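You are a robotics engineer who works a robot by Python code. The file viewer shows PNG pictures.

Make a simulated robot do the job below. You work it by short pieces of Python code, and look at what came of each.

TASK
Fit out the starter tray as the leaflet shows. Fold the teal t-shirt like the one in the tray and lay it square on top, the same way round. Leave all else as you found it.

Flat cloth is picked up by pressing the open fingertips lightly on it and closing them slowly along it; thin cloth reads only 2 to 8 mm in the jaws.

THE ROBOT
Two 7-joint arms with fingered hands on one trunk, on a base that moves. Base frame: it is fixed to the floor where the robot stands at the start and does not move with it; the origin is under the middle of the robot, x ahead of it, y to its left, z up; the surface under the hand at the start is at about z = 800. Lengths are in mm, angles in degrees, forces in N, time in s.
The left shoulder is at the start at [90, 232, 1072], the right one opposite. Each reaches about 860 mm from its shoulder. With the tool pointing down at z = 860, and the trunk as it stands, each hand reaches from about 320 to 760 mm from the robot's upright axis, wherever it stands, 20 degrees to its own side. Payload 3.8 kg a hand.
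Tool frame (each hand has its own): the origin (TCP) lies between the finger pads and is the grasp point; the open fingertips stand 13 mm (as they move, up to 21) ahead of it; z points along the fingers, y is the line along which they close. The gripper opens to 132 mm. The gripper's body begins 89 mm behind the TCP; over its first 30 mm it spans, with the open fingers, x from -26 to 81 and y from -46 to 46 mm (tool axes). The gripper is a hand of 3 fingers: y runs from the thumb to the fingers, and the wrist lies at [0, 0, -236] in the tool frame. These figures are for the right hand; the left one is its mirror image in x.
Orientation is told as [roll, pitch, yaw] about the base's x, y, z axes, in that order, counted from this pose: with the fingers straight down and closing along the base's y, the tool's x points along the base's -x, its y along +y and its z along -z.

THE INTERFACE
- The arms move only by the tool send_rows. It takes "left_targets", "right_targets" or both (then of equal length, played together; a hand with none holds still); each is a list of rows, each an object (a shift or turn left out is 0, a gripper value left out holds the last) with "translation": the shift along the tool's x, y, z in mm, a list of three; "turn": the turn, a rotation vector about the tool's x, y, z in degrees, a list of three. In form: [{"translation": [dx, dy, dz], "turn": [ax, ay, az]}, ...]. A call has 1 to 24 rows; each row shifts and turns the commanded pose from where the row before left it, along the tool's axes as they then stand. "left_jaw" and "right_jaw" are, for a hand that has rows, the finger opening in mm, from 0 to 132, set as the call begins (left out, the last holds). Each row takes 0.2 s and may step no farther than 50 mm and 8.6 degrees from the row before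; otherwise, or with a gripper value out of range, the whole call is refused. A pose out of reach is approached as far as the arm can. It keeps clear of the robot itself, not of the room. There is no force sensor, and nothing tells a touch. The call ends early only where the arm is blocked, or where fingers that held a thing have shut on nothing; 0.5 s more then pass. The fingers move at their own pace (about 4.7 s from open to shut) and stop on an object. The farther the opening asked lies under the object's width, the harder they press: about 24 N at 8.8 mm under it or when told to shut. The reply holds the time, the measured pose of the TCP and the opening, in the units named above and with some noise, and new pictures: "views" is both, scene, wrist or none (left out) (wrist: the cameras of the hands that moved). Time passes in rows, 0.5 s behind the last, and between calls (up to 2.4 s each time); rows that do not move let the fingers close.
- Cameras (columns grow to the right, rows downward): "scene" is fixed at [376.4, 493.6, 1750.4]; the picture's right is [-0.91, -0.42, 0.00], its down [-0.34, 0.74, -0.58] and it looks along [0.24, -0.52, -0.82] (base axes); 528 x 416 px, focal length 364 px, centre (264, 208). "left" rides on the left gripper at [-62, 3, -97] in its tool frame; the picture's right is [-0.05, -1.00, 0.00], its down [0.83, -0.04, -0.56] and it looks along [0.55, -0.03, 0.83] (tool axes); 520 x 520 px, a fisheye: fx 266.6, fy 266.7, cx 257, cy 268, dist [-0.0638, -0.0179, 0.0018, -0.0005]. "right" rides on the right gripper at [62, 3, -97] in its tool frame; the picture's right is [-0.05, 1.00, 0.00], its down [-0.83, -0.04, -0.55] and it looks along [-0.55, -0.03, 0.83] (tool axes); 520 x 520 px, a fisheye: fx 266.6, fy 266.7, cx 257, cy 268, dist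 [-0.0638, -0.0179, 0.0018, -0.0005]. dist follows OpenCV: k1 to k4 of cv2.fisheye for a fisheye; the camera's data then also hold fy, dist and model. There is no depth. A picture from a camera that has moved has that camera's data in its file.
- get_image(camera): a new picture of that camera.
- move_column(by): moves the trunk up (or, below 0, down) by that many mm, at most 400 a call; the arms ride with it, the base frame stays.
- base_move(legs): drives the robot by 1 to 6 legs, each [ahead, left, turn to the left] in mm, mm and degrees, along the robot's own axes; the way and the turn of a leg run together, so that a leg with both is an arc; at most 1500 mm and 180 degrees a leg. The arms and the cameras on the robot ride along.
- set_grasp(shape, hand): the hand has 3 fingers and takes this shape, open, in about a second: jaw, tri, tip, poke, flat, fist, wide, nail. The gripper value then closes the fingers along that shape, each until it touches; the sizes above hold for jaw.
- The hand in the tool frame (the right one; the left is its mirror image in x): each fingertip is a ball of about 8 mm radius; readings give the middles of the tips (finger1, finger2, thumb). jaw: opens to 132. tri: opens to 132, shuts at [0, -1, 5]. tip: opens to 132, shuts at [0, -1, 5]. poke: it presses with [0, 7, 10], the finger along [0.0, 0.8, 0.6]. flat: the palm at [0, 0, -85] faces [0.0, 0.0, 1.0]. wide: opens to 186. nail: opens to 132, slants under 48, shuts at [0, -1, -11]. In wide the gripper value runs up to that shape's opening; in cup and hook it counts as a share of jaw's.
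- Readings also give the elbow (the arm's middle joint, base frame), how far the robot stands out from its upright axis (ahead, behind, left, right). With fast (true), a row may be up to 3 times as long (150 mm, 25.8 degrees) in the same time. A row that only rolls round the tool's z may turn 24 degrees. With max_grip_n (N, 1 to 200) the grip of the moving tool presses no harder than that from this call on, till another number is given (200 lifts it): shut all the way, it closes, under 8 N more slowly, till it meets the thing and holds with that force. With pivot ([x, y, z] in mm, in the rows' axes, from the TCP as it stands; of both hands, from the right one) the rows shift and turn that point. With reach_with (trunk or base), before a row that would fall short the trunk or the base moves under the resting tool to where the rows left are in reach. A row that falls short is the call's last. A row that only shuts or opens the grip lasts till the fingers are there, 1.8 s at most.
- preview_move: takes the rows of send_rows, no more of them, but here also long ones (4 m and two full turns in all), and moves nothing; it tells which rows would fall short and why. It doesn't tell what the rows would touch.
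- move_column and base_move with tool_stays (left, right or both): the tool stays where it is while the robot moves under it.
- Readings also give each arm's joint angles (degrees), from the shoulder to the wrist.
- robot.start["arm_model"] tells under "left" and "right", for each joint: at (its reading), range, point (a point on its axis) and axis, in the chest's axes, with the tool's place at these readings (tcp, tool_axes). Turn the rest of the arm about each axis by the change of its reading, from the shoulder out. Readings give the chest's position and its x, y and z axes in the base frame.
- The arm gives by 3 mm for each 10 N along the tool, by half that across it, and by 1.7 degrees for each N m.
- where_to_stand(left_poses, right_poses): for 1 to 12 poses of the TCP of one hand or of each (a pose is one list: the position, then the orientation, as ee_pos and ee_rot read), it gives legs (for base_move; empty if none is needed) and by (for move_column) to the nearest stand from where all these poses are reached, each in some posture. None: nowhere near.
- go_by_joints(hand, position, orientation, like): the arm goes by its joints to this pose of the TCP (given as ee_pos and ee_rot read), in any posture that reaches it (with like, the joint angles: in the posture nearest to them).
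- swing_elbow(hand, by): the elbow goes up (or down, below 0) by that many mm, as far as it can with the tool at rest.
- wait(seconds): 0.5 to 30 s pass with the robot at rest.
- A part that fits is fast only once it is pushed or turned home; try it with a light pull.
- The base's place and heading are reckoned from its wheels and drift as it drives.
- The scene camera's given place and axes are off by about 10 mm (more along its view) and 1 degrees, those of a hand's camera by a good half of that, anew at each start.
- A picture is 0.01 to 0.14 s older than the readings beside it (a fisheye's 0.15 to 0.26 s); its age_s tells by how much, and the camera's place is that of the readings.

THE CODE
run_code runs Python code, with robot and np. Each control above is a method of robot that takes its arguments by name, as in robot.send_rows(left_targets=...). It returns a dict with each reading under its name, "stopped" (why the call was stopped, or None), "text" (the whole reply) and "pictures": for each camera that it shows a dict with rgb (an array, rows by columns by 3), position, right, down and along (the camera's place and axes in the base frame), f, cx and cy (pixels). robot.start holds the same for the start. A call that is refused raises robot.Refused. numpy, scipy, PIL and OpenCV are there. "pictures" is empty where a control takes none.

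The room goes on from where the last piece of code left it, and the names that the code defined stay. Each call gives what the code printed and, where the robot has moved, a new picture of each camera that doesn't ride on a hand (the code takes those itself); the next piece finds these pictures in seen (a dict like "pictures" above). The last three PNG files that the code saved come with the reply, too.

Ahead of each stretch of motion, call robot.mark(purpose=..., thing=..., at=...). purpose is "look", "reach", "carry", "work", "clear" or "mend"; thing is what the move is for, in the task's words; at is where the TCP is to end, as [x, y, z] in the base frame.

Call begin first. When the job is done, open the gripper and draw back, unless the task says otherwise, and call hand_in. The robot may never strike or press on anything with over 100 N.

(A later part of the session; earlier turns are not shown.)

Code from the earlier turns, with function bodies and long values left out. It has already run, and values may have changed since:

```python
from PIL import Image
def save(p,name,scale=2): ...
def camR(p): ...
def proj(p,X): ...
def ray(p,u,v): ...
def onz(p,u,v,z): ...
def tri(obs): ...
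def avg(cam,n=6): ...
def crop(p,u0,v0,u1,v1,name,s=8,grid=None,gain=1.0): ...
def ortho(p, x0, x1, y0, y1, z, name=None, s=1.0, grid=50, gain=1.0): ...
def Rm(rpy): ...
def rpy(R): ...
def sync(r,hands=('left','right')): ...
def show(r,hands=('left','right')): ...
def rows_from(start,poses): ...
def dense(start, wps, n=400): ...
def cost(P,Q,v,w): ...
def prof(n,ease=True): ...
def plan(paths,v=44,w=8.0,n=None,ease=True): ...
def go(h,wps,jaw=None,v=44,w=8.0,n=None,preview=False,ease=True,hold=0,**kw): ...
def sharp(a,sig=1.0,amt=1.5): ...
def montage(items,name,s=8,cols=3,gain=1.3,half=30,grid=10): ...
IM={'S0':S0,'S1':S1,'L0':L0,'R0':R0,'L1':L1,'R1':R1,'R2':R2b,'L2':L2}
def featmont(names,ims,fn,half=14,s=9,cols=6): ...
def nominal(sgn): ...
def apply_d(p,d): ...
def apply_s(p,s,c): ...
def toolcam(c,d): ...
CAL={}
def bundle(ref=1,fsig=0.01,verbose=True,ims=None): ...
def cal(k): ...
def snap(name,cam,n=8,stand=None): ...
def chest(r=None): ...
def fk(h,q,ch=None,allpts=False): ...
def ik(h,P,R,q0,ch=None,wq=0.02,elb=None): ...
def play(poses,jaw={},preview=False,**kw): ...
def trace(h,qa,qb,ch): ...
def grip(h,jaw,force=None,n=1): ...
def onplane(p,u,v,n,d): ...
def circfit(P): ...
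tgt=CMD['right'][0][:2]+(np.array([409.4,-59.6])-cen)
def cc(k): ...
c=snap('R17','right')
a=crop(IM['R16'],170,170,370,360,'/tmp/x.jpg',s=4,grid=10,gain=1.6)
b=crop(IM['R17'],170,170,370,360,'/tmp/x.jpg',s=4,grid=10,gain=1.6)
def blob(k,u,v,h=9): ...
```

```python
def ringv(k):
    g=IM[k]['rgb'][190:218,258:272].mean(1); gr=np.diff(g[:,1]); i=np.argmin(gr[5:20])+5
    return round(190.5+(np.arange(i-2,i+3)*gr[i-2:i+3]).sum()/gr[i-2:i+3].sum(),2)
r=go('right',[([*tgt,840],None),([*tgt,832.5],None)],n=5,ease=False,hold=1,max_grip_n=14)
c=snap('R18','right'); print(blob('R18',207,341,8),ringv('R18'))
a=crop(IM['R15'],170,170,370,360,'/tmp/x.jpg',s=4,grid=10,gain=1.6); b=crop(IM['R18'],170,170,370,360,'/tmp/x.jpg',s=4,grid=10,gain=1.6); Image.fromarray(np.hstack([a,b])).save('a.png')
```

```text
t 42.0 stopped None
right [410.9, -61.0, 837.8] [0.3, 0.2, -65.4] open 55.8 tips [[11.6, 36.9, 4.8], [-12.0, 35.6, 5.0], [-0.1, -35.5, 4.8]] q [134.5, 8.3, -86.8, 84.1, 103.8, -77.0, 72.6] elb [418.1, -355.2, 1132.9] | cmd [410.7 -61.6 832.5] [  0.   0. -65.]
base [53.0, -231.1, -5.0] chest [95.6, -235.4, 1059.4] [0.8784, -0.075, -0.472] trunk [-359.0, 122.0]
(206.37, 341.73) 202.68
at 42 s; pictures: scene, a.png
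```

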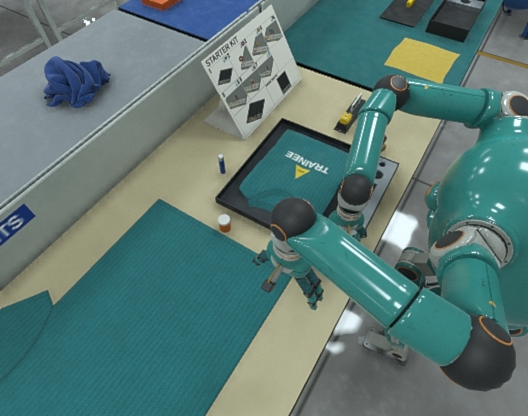

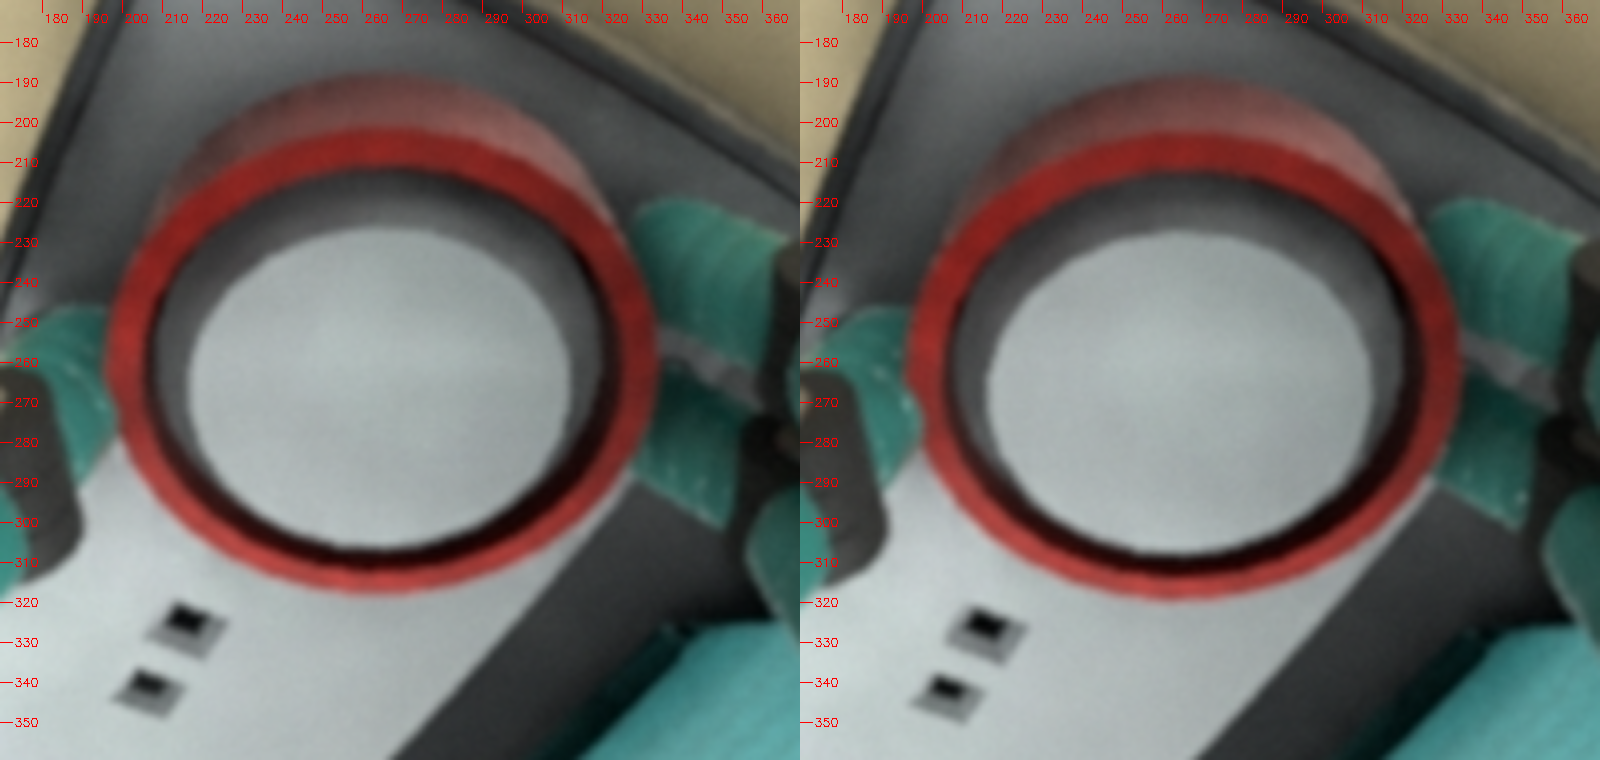

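```python
r=go('right',[([*tgt,845],None)],n=3,ease=False,max_grip_n=5)
c=snap('R19','right'); print(blob('R19',207,339,8),ringv('R19'))
a=crop(IM['R18'],170,170,370,360,'/tmp/x.jpg',s=4,grid=10,gain=1.6); b=crop(IM['R19'],170,170,370,360,'/tmp/x.jpg',s=4,grid=10,gain=1.6); Image.fromarray(np.hstack([a,b])).save('a.png')
```

```text
t 43.1 stopped None
right [410.6, -61.1, 845.1] [0.0, 0.1, -65.3] open 56.7 tips [[11.6, 36.9, 4.8], [-12.0, 35.6, 5.0], [-0.9, -36.5, 4.3]] q [135.0, 8.6, -86.1, 84.0, 104.4, -77.9, 72.3] elb [417.8, -354.9, 1136.0] | cmd [410.7 -61.6 845. ] [  0.   0. -65.]
base [53.0, -231.1, -5.0] chest [96.2, -235.0, 1059.2] [0.8781, -0.0752, -0.4726] trunk [-359.0, 122.0]
(207.86, 334.43) 202.42
at 43 s; pictures: scene, a.png
```

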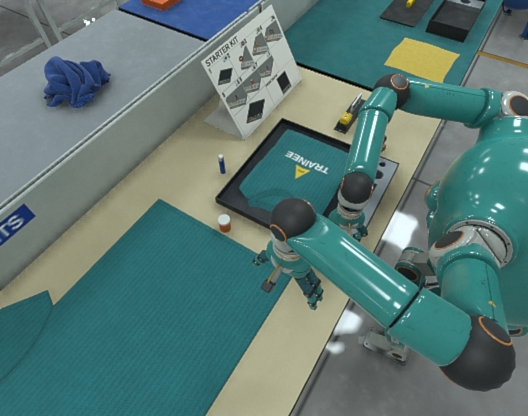

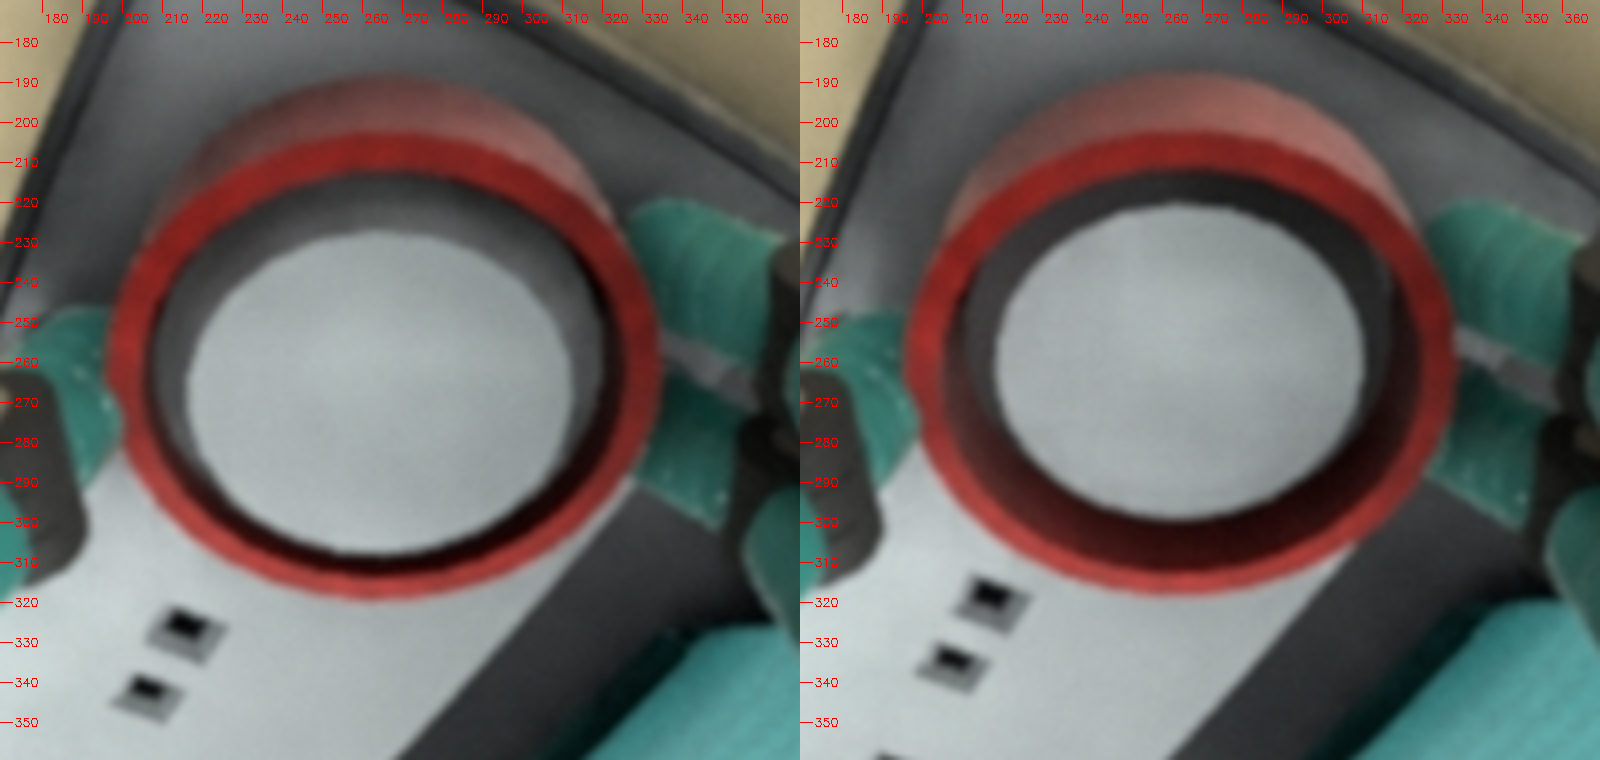

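```python
for i in range(3):
    r=robot.get_image(camera='right'); IM['t']=r['pictures']['right']; IM['t']['rgb']=IM['t']['rgb'].astype(float); print(r['text'],r['taken'],IM['t']['age_s'],IM['t']['position'],blob('t',207,336,8))
print(IM['R19']['position'],IM['R17']['position'],IM['R16']['position'],IM['R13']['position'])
```

```text
taken  0.172 [386.7  -3.5 942.4] (207.88, 334.45)
taken  0.172 [386.7  -3.5 942.4] (207.86, 334.46)
taken  0.172 [386.7  -3.5 942.4] (207.89, 334.46)
[386.7  -3.5 942.4] [386.7  -3.5 943.7] [386.7  -3.4 939.4] [387.1  -3.7 939.6]
at 43 s; pictures: none, as the robot has not moved
```

```python
r=go('right',[([*tgt,836.5],None)],n=3,ease=False)
robot.mark(purpose='clear',thing='red ring',at=[410,-62,885])
r=grip('right',74,200)
c=snap('R20','right'); save(c,'a.png')
def stud(k,uv,h=7):
    return uv
montage([(IM['R5'],334,162),(IM['R8'],137,160),(IM['R9'],370,352),(IM['R3'],310,45),(IM['R4'],324,40),(IM['R5'],232,160)],'b.png',s=7,half=36,gain=1.2)
```

```text
t 44.1 stopped None
right [410.6, -61.0, 838.7] [0.2, 0.1, -65.3] open 56.7 tips [[11.6, 36.9, 4.8], [-12.0, 35.6, 5.0], [-0.9, -36.5, 4.3]] q [135.3, 8.4, -87.4, 84.1, 104.7, -76.5, 72.4] elb [416.8, -353.9, 1137.1] | cmd [410.7 -61.6 836.5] [  0.   0. -65.]
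base [53.0, -231.1, -5.0] chest [96.0, -235.1, 1059.1] [0.8781, -0.0751, -0.4726] trunk [-359.0, 122.0]
t 45.6 stopped None
right [412.0, -60.9, 837.7] [0.0, 0.1, -65.4] open 73.5 tips [[12.1, 46.9, 5.1], [-11.7, 47.2, 4.8], [0.5, -44.5, 3.7]] q [135.2, 8.3, -87.5, 83.8, 104.7, -76.6, 72.1] elb [417.0, -354.0, 1136.0] | cmd [410.7 -61.6 836.5] [  0.   0. -65.]
base [53.1, -231.1, -5.0] chest [96.5, -234.9, 1059.0] [0.8778, -0.0752, -0.4731] trunk [-359.0, 122.0]
at 46 s; pictures: scene, a.png, x.png, b.png
```

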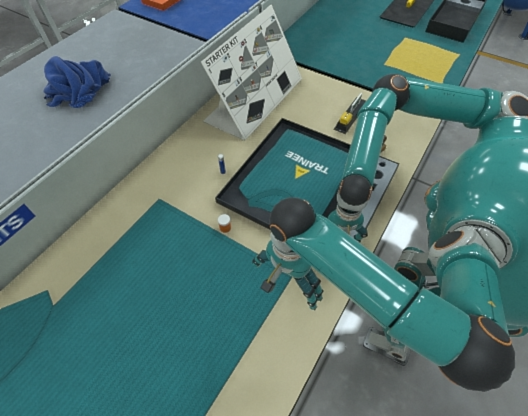

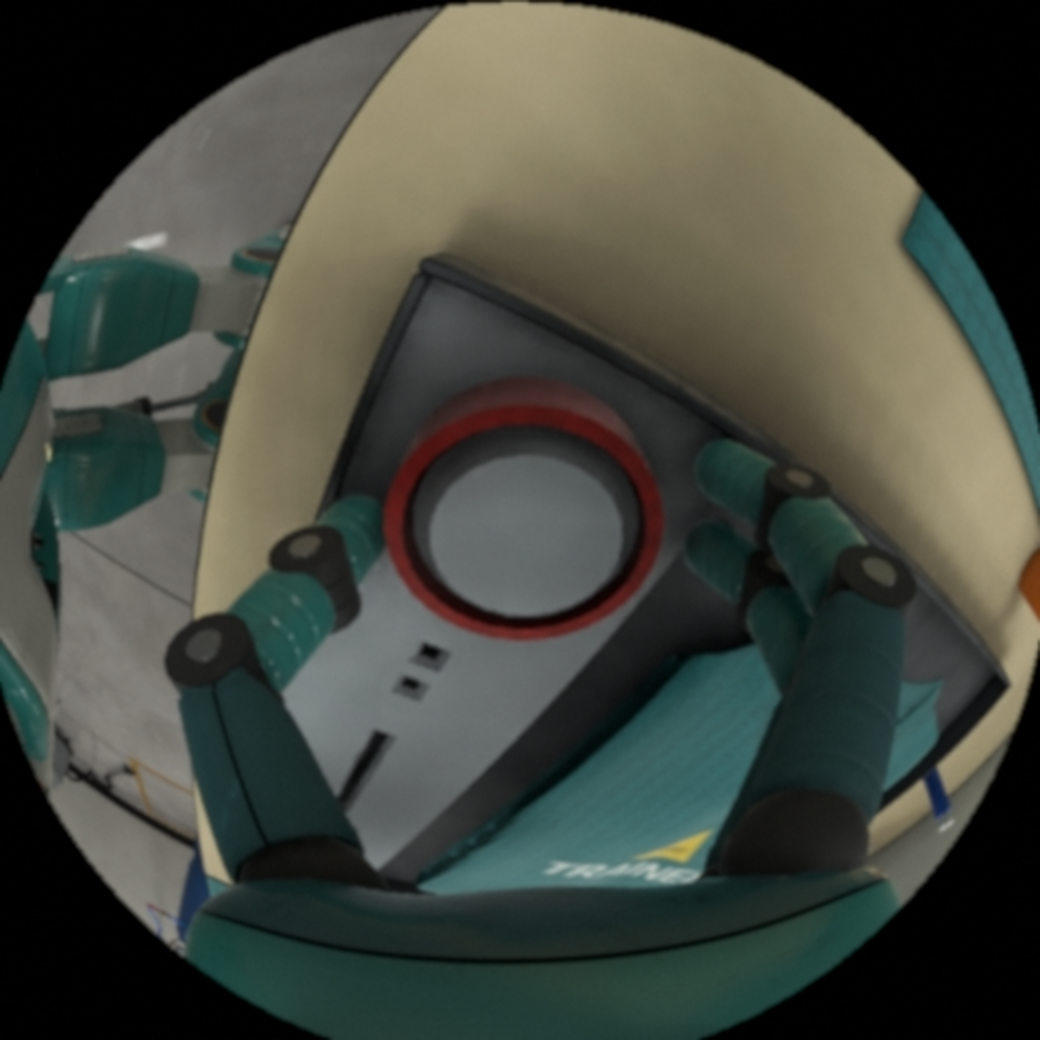

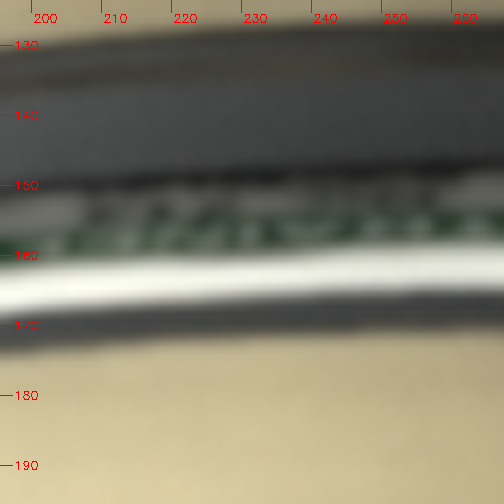

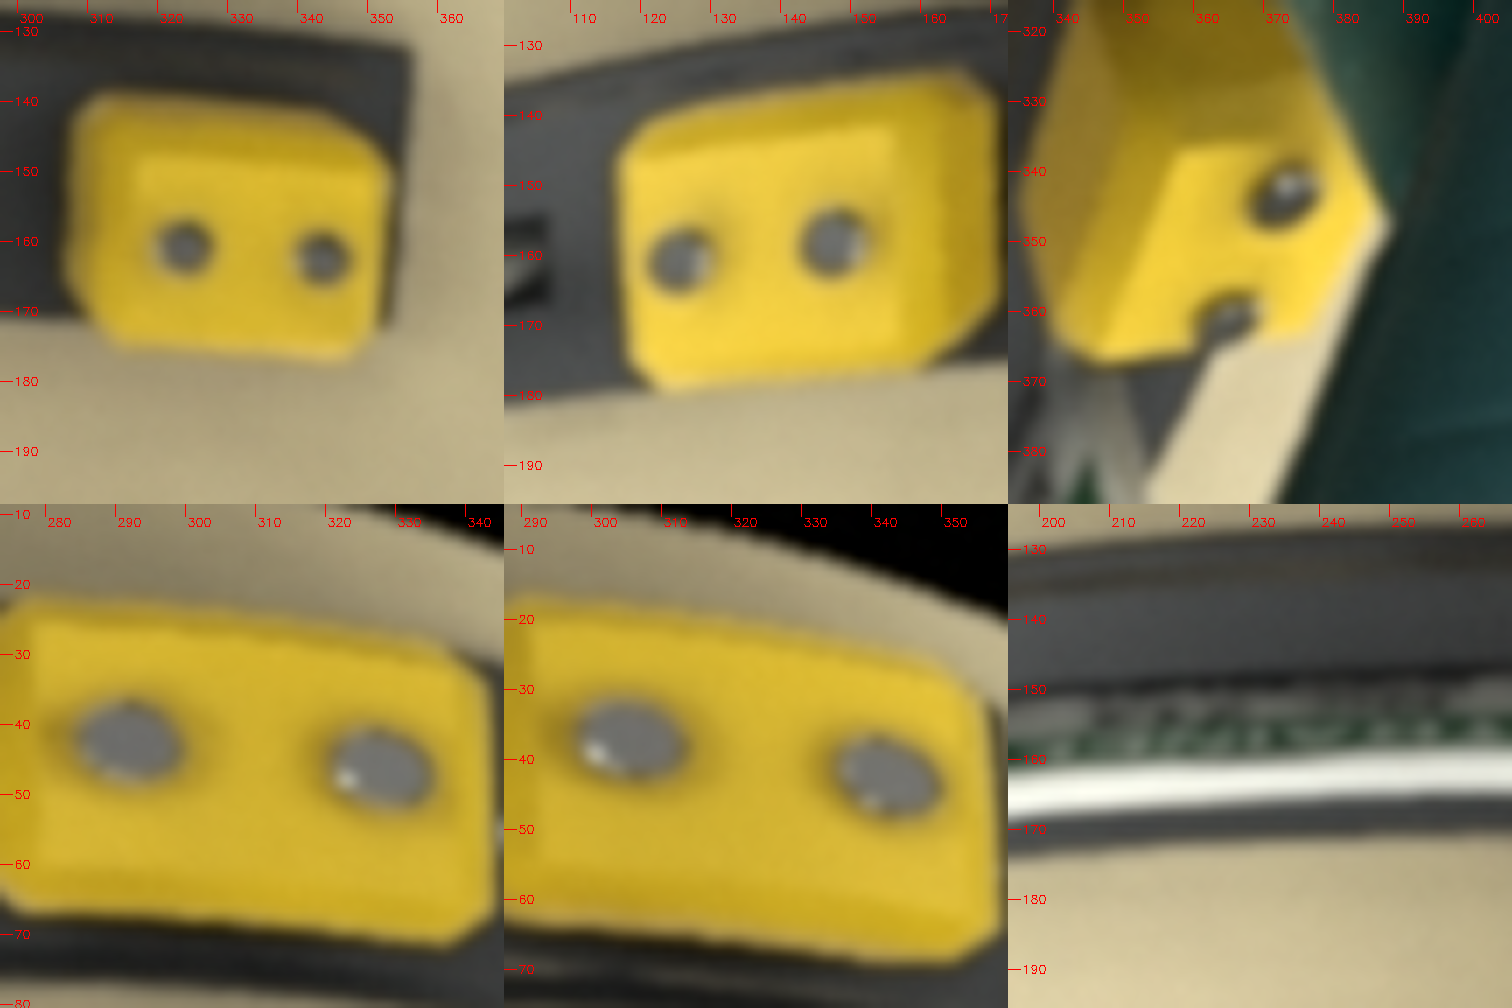

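```python
s1,e1=tri([(cc('R5'),343.8,162.7),(cc('R8'),147.6,158.4),(cc('R9'),372.7,343.6)])
s2,e2=tri([(cc('R5'),324,160.8),(cc('R8'),125.6,161),(cc('R9'),364.8,361.5)])
print(s1,e1,s2,e2,np.linalg.norm(s1-s2),np.degrees(np.arctan2(*(s1-s2)[:2])))
m=(s1+s2)/2
robot.mark(purpose='reach',thing='yellow plug',at=[float(m[0]),float(m[1]),842])
wp=[([412,-62,872],[0,0,-65]),([440,-150,905],[0,0,-72]),([540,-510,905],[0,0,-94]),([m[0],m[1],882],[0,0,-96.5])]
ps=plan({'right':wp}); play(ps,preview=True)
# fingers narrow once they are above the ring
r=play({'right':ps['right'][:2]})
r=play({'right':ps['right'][2:]+[ps['right'][-1]]},jaw={'right':48}); show(r,['right'])
c=snap('R21','right'); save(c,'a.png')
ortho(c,500,600,-720,-510,s1[2],'b.png',s=7,grid=10)
```

```text
[ 552.5889132  -553.06885127  850.42521614] [array([-0.8, -2. ]), array([1.1, 0.5]), array([2., 1.])] [ 550.06523101 -571.95918767  850.72585487] [array([-0.7, -1.7]), array([0.9, 0.3]), array([1.7, 0.8])] 19.060539467309837 7.609455940424077
15 rows: every row is in reach
t 49.6 stopped None
right [550.8, -562.4, 882.3] [-0.1, 0.1, -96.5] open 47.1 tips [[12.3, 30.7, 5.0], [-11.3, 31.2, 5.8], [0.3, -32.6, 4.4]] q [122.1, 81.8, -90.3, 101.0, 103.9, -83.0, 45.8] elb [304.1, -728.2, 1147.8] | cmd [ 551.3 -562.5  882. ] [  0.    0.  -96.5]
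base [53.0, -231.1, -5.0] chest [96.2, -235.0, 1059.1] [0.878, -0.0751, -0.4727] trunk [-359.0, 122.0]
at 50 s; pictures: scene, a.png, b.png
```

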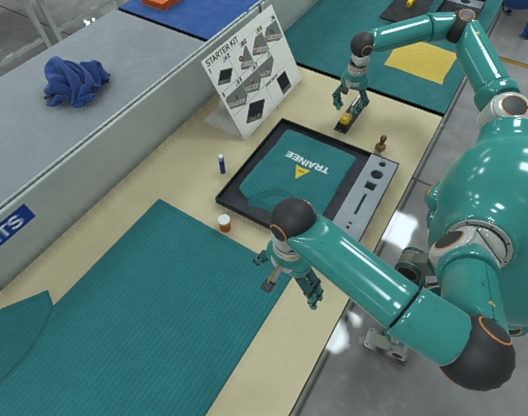

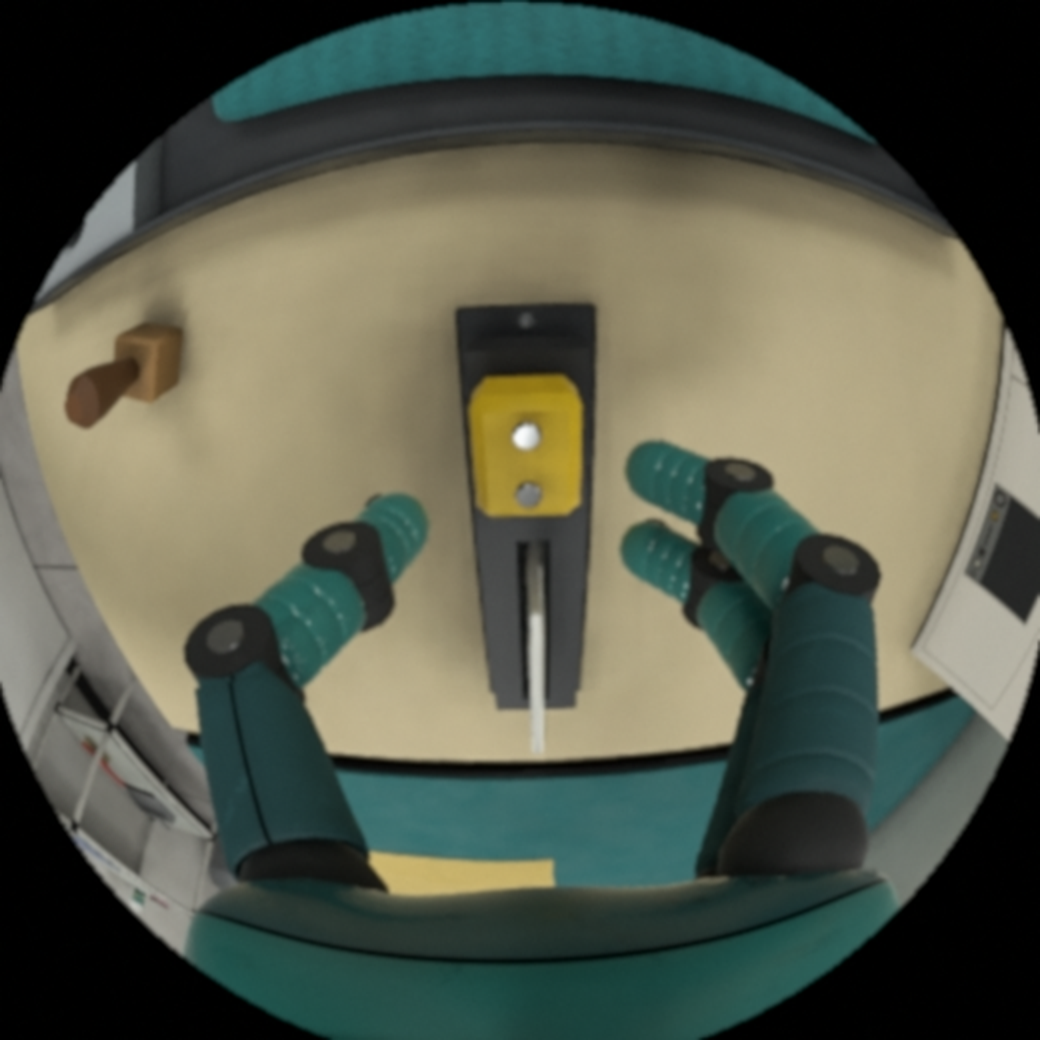

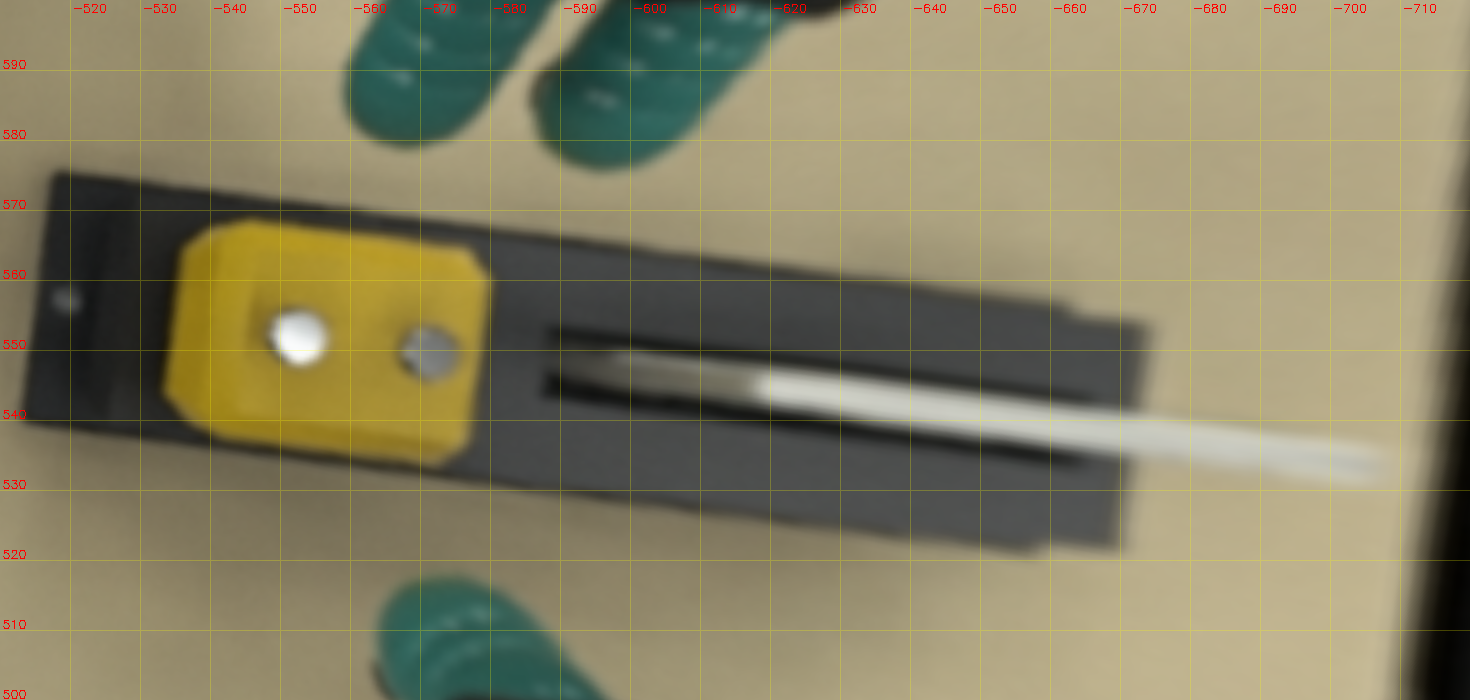

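```python
montage([(IM['R21'],267,285),(IM['R21'],268,360),(IM['R21'],263,232),(IM['R8'],95,165),(IM['R8'],45,185),(IM['R5'],275,158),(IM['R5'],190,162),(IM['R9'],345,385),(IM['R9'],335,420)],'b.png',s=10,half=24,gain=1.5,grid=5)
```

```text
at 50 s; pictures: x.png, b.png
```

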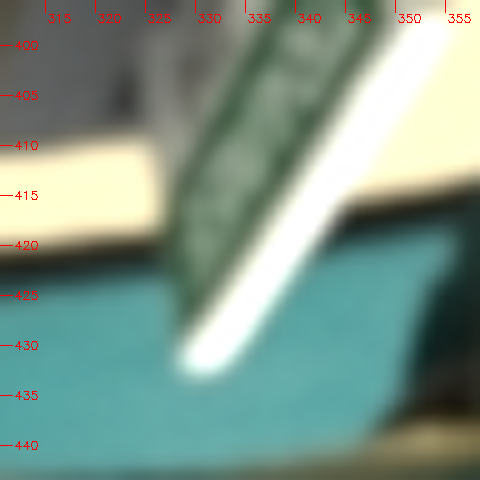

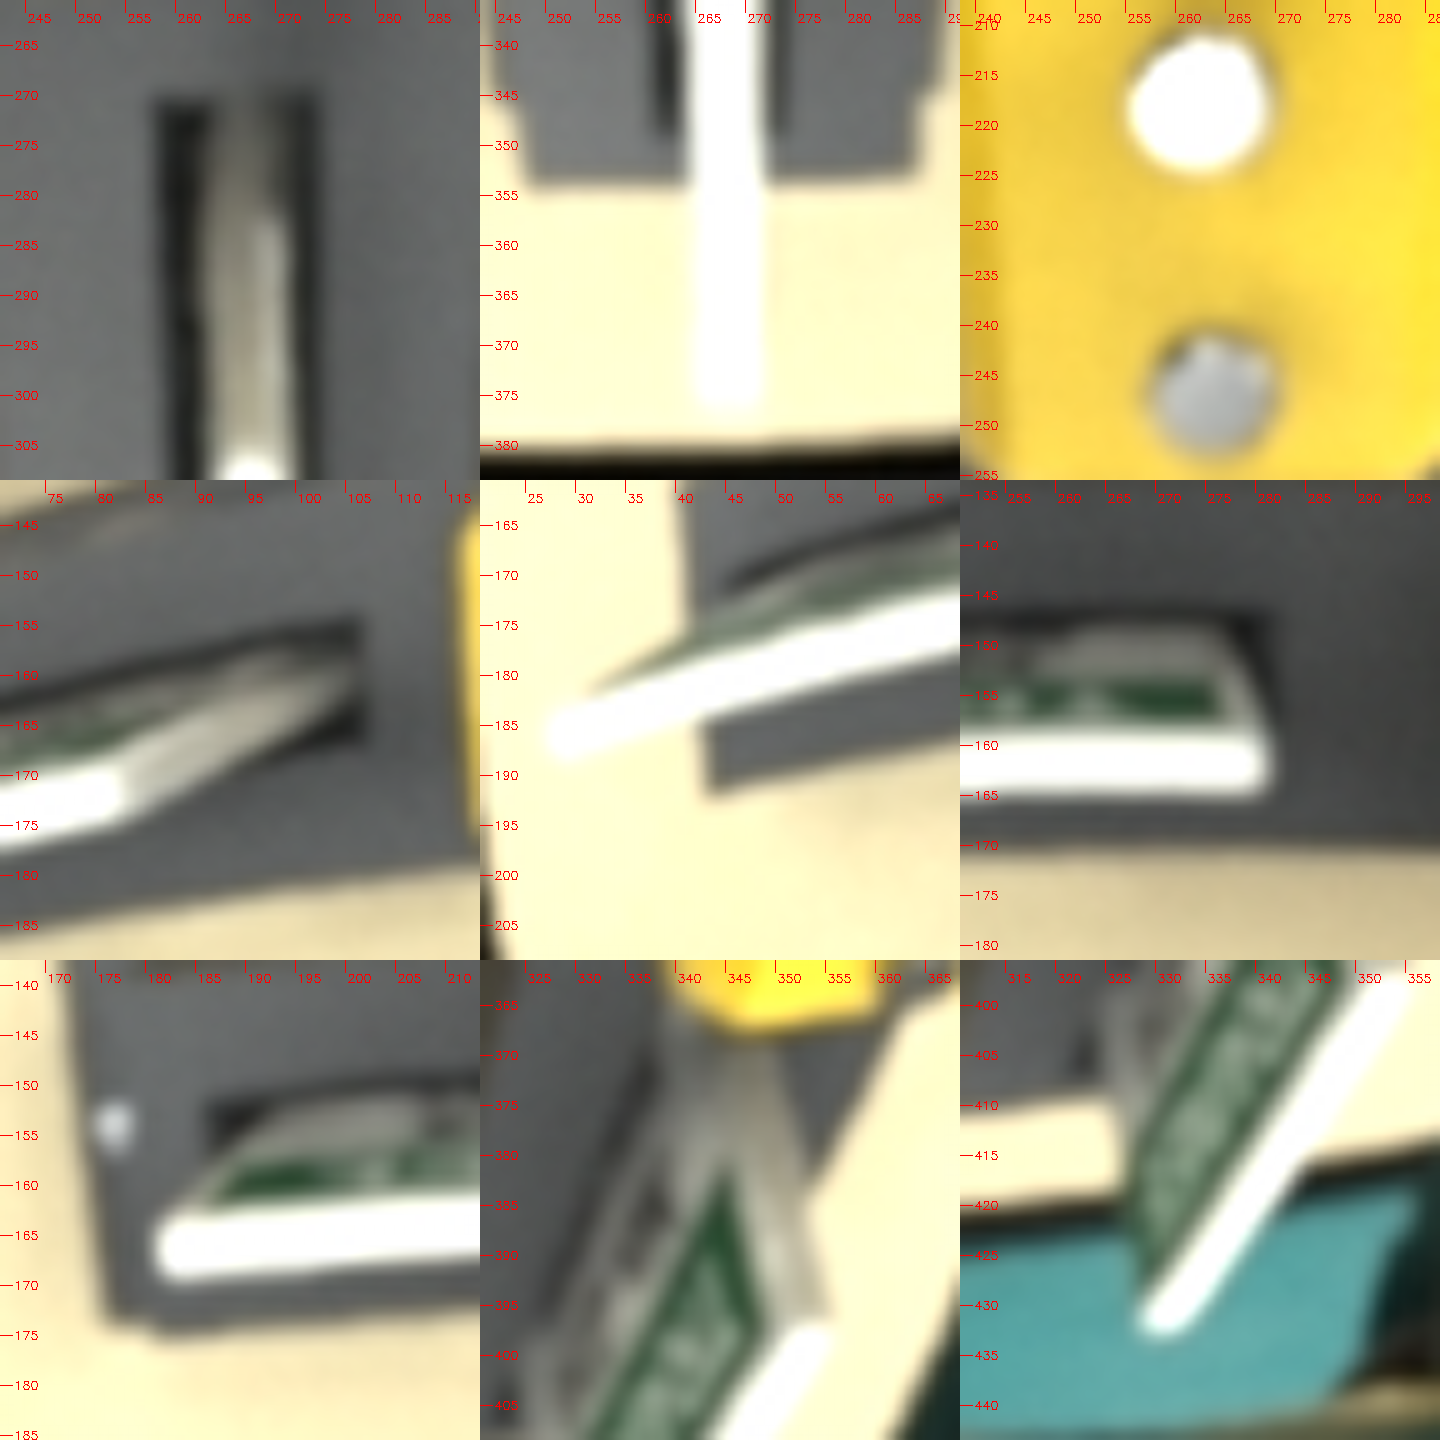

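```python
def montage(items,name,s=8,cols=3,gain=1.3,half=30,grid=10):
    ims=[]
    for p,u,v in items:
        u0=int(np.clip(u-half,0,p['rgb'].shape[1]-2*half)); v0=int(np.clip(v-half,0,p['rgb'].shape[0]-2*half))
        ims.append(crop(p,u0,v0,u0+2*half,v0+2*half,'/tmp/x.jpg',s=s,grid=grid,gain=gain))
    while len(ims)%cols: ims.append(np.zeros_like(ims[0]))
    a=np.vstack([np.hstack(ims[i:i+cols]) for i in range(0,len(ims),cols)])
    Image.fromarray(a).save(name); return a
hs=tri([(cc('R21'),257.6,270.3),(cc('R8'),106.8,154.2),(cc('R5'),280.5,146.3)]); print('slot corner',hs)
b1=tri([(cc('R21'),267.5,306.5),(cc('R8'),82.8,171.5),(cc('R5'),279.7,162),(cc('R9'),353.5,396.8)]); print('badge top left',b1)
b2=tri([(cc('R21'),268.3,376.5),(cc('R8'),27.3,186),(cc('R5'),181.3,166.3),(cc('R9'),330.5,433)]); print('badge top right',b2,np.linalg.norm(b1[0]-b2[0]))
st=tri([(cc('R21'),262.3,218),(cc('R5'),343.8,162.7),(cc('R8'),147.6,158.4),(cc('R9'),372.7,343.6)]); print('stud',st)
zg=max(841,hs[0][2]+16.5); print(zg)
r=go('right',[([551.0,-562.0,860],[0,0,-96.8]),([551.0,-562.0,zg],[0,0,-96.8])],v=13)
r=grip('right',0,14)
c=snap('R22','right'); save(c,'a.png')
```

```text
slot corner (array([ 540.52855136, -607.00699826,  822.17458314]), [array([1.1, 1. ]), array([ 0.4, -0.1]), array([ 0.3, -0.8])])
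badge top left (array([ 546.11181613, -611.93560238,  857.61059568]), [array([0.8, 0. ]), array([ 0.4, -0.3]), array([-0.3, -1.5]), array([1.1, 0.5])])
badge top right (array([ 534.8325817 , -696.50799363,  858.7516736 ]), [array([0.4, 0.9]), array([ 0.7, -0.3]), array([-0.3, -1.2]), array([0.6, 0.2])]) 85.32884945609085
stud (array([ 552.27134196, -552.88941491,  850.6393017 ]), [array([1.3, 0.2]), array([-0.5, -2.3]), array([1.1, 0.1]), array([1.7, 1.1])])
841
t 51.1 stopped None
right [550.2, -561.8, 841.4] [-0.1, 0.0, -96.5] open 47.1 tips [[12.3, 30.7, 5.0], [-11.3, 31.2, 5.8], [0.3, -32.6, 4.4]] q [120.0, 80.8, -93.9, 102.0, 101.6, -77.4, 46.6] elb [308.9, -728.0, 1137.1] | cmd [ 551. -562.  841.] [  0.    0.  -96.8]
base [53.0, -231.1, -5.0] chest [96.5, -235.1, 1057.5] [0.877, -0.0751, -0.4746] trunk [-359.0, 122.0]
t 52.5 stopped None
right [550.6, -561.9, 841.4] [0.0, 0.0, -97.0] open 28.8 tips [[12.4, 21.5, 4.9], [-12.1, 21.7, 4.9], [0.5, -22.5, 2.9]] q [119.9, 80.8, -93.8, 102.0, 101.6, -77.4, 47.1] elb [308.9, -728.0, 1137.1] | cmd [ 551. -562.  841.] [  0.    0.  -96.8]
base [53.0, -231.1, -5.0] chest [96.5, -235.2, 1057.6] [0.877, -0.0751, -0.4746] trunk [-359.0, 122.0]
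at 53 s; pictures: scene, a.png
```

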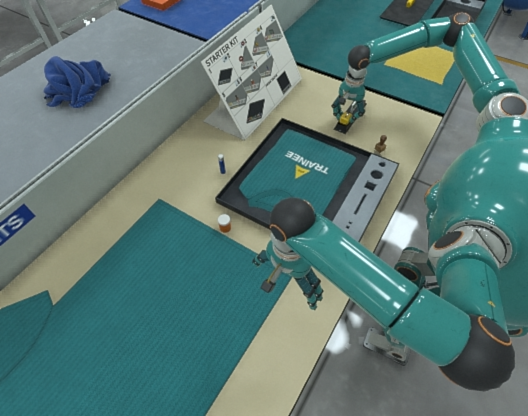

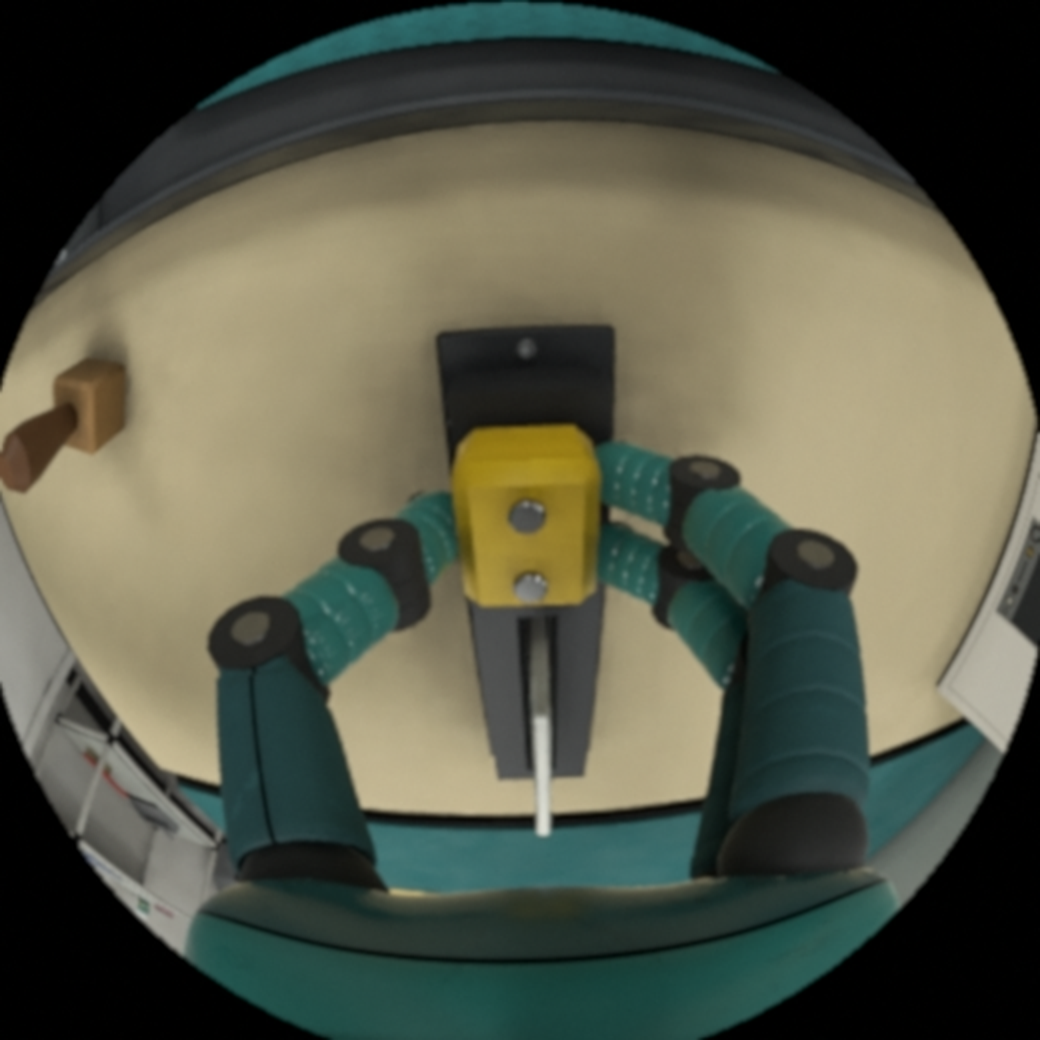

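```python
robot.mark(purpose='carry',thing='yellow plug into the two pin holes of the tray',at=[402.8,-137.5,843])
r=go('right',[([551.0,-562.0,876],[0,0,-96.8])],v=9)
c=snap('R23','right')
a=crop(IM['R22'],200,180,330,340,'/tmp/x.jpg',s=6,grid=10,gain=1.2); b=crop(IM['R23'],200,180,330,340,'/tmp/x.jpg',s=6,grid=10,gain=1.2); Image.fromarray(np.hstack([a,b])).save('a.png')
```

```text
t 53.8 stopped None
right [550.7, -562.1, 876.6] [0.0, 0.1, -97.0] open 28.8 tips [[12.4, 21.5, 4.9], [-11.8, 20.6, 5.1], [0.5, -22.5, 2.9]] q [122.7, 81.8, -91.6, 101.3, 103.8, -82.0, 46.5] elb [303.9, -727.9, 1147.0] | cmd [ 551. -562.  876.] [  0.    0.  -96.8]
base [53.0, -231.1, -5.0] chest [96.5, -235.2, 1057.6] [0.877, -0.0751, -0.4745] trunk [-359.0, 122.0]
at 54 s; pictures: scene, a.png
```

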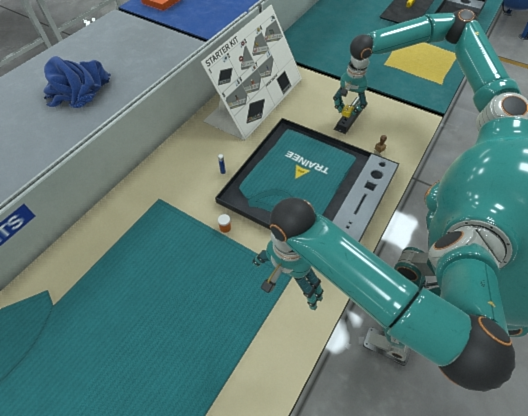

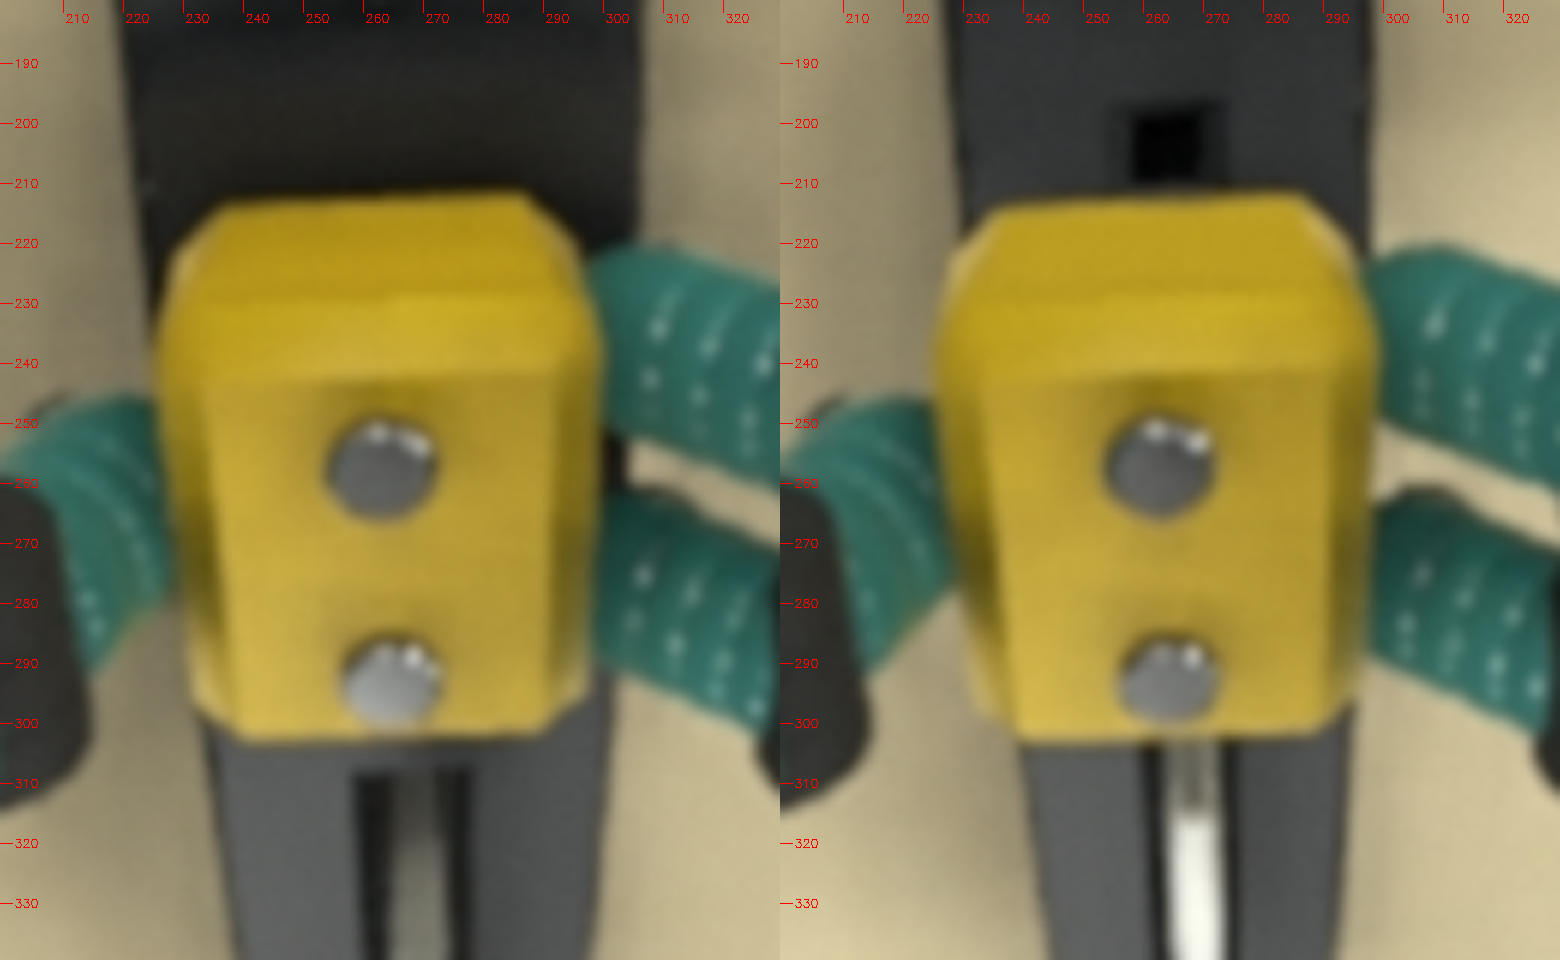

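```python
wp=[([520,-470,892],[0,0,-96.5]),([420,-240,888],[0,0,-95.5]),([401,-160,876.5],[0,0,-95.2])]
go('right',wp,v=40,preview=True)
r=go('right',wp,v=40,hold=1)
c=snap('R24','right'); save(c,'a.png')
ortho(c,350,460,-190,-10,823,'b.png',s=8,grid=10,gain=1.3)
```

```text
12 rows: every row is in reach
t 56.9 stopped None
right [400.3, -160.0, 876.8] [0.0, -0.1, -95.2] open 28.8 tips [[12.4, 21.5, 4.9], [-11.8, 20.6, 5.1], [0.5, -22.5, 2.9]] q [137.6, 27.0, -86.6, 106.3, 107.0, -76.2, 106.1] elb [428.0, -451.1, 1176.1] | cmd [ 401.  -160.   876.5] [  0.    0.  -95.2]
base [53.0, -231.1, -5.0] chest [96.5, -235.3, 1057.3] [0.8768, -0.0751, -0.475] trunk [-359.0, 122.0]
at 57 s; pictures: scene, a.png, b.png
```

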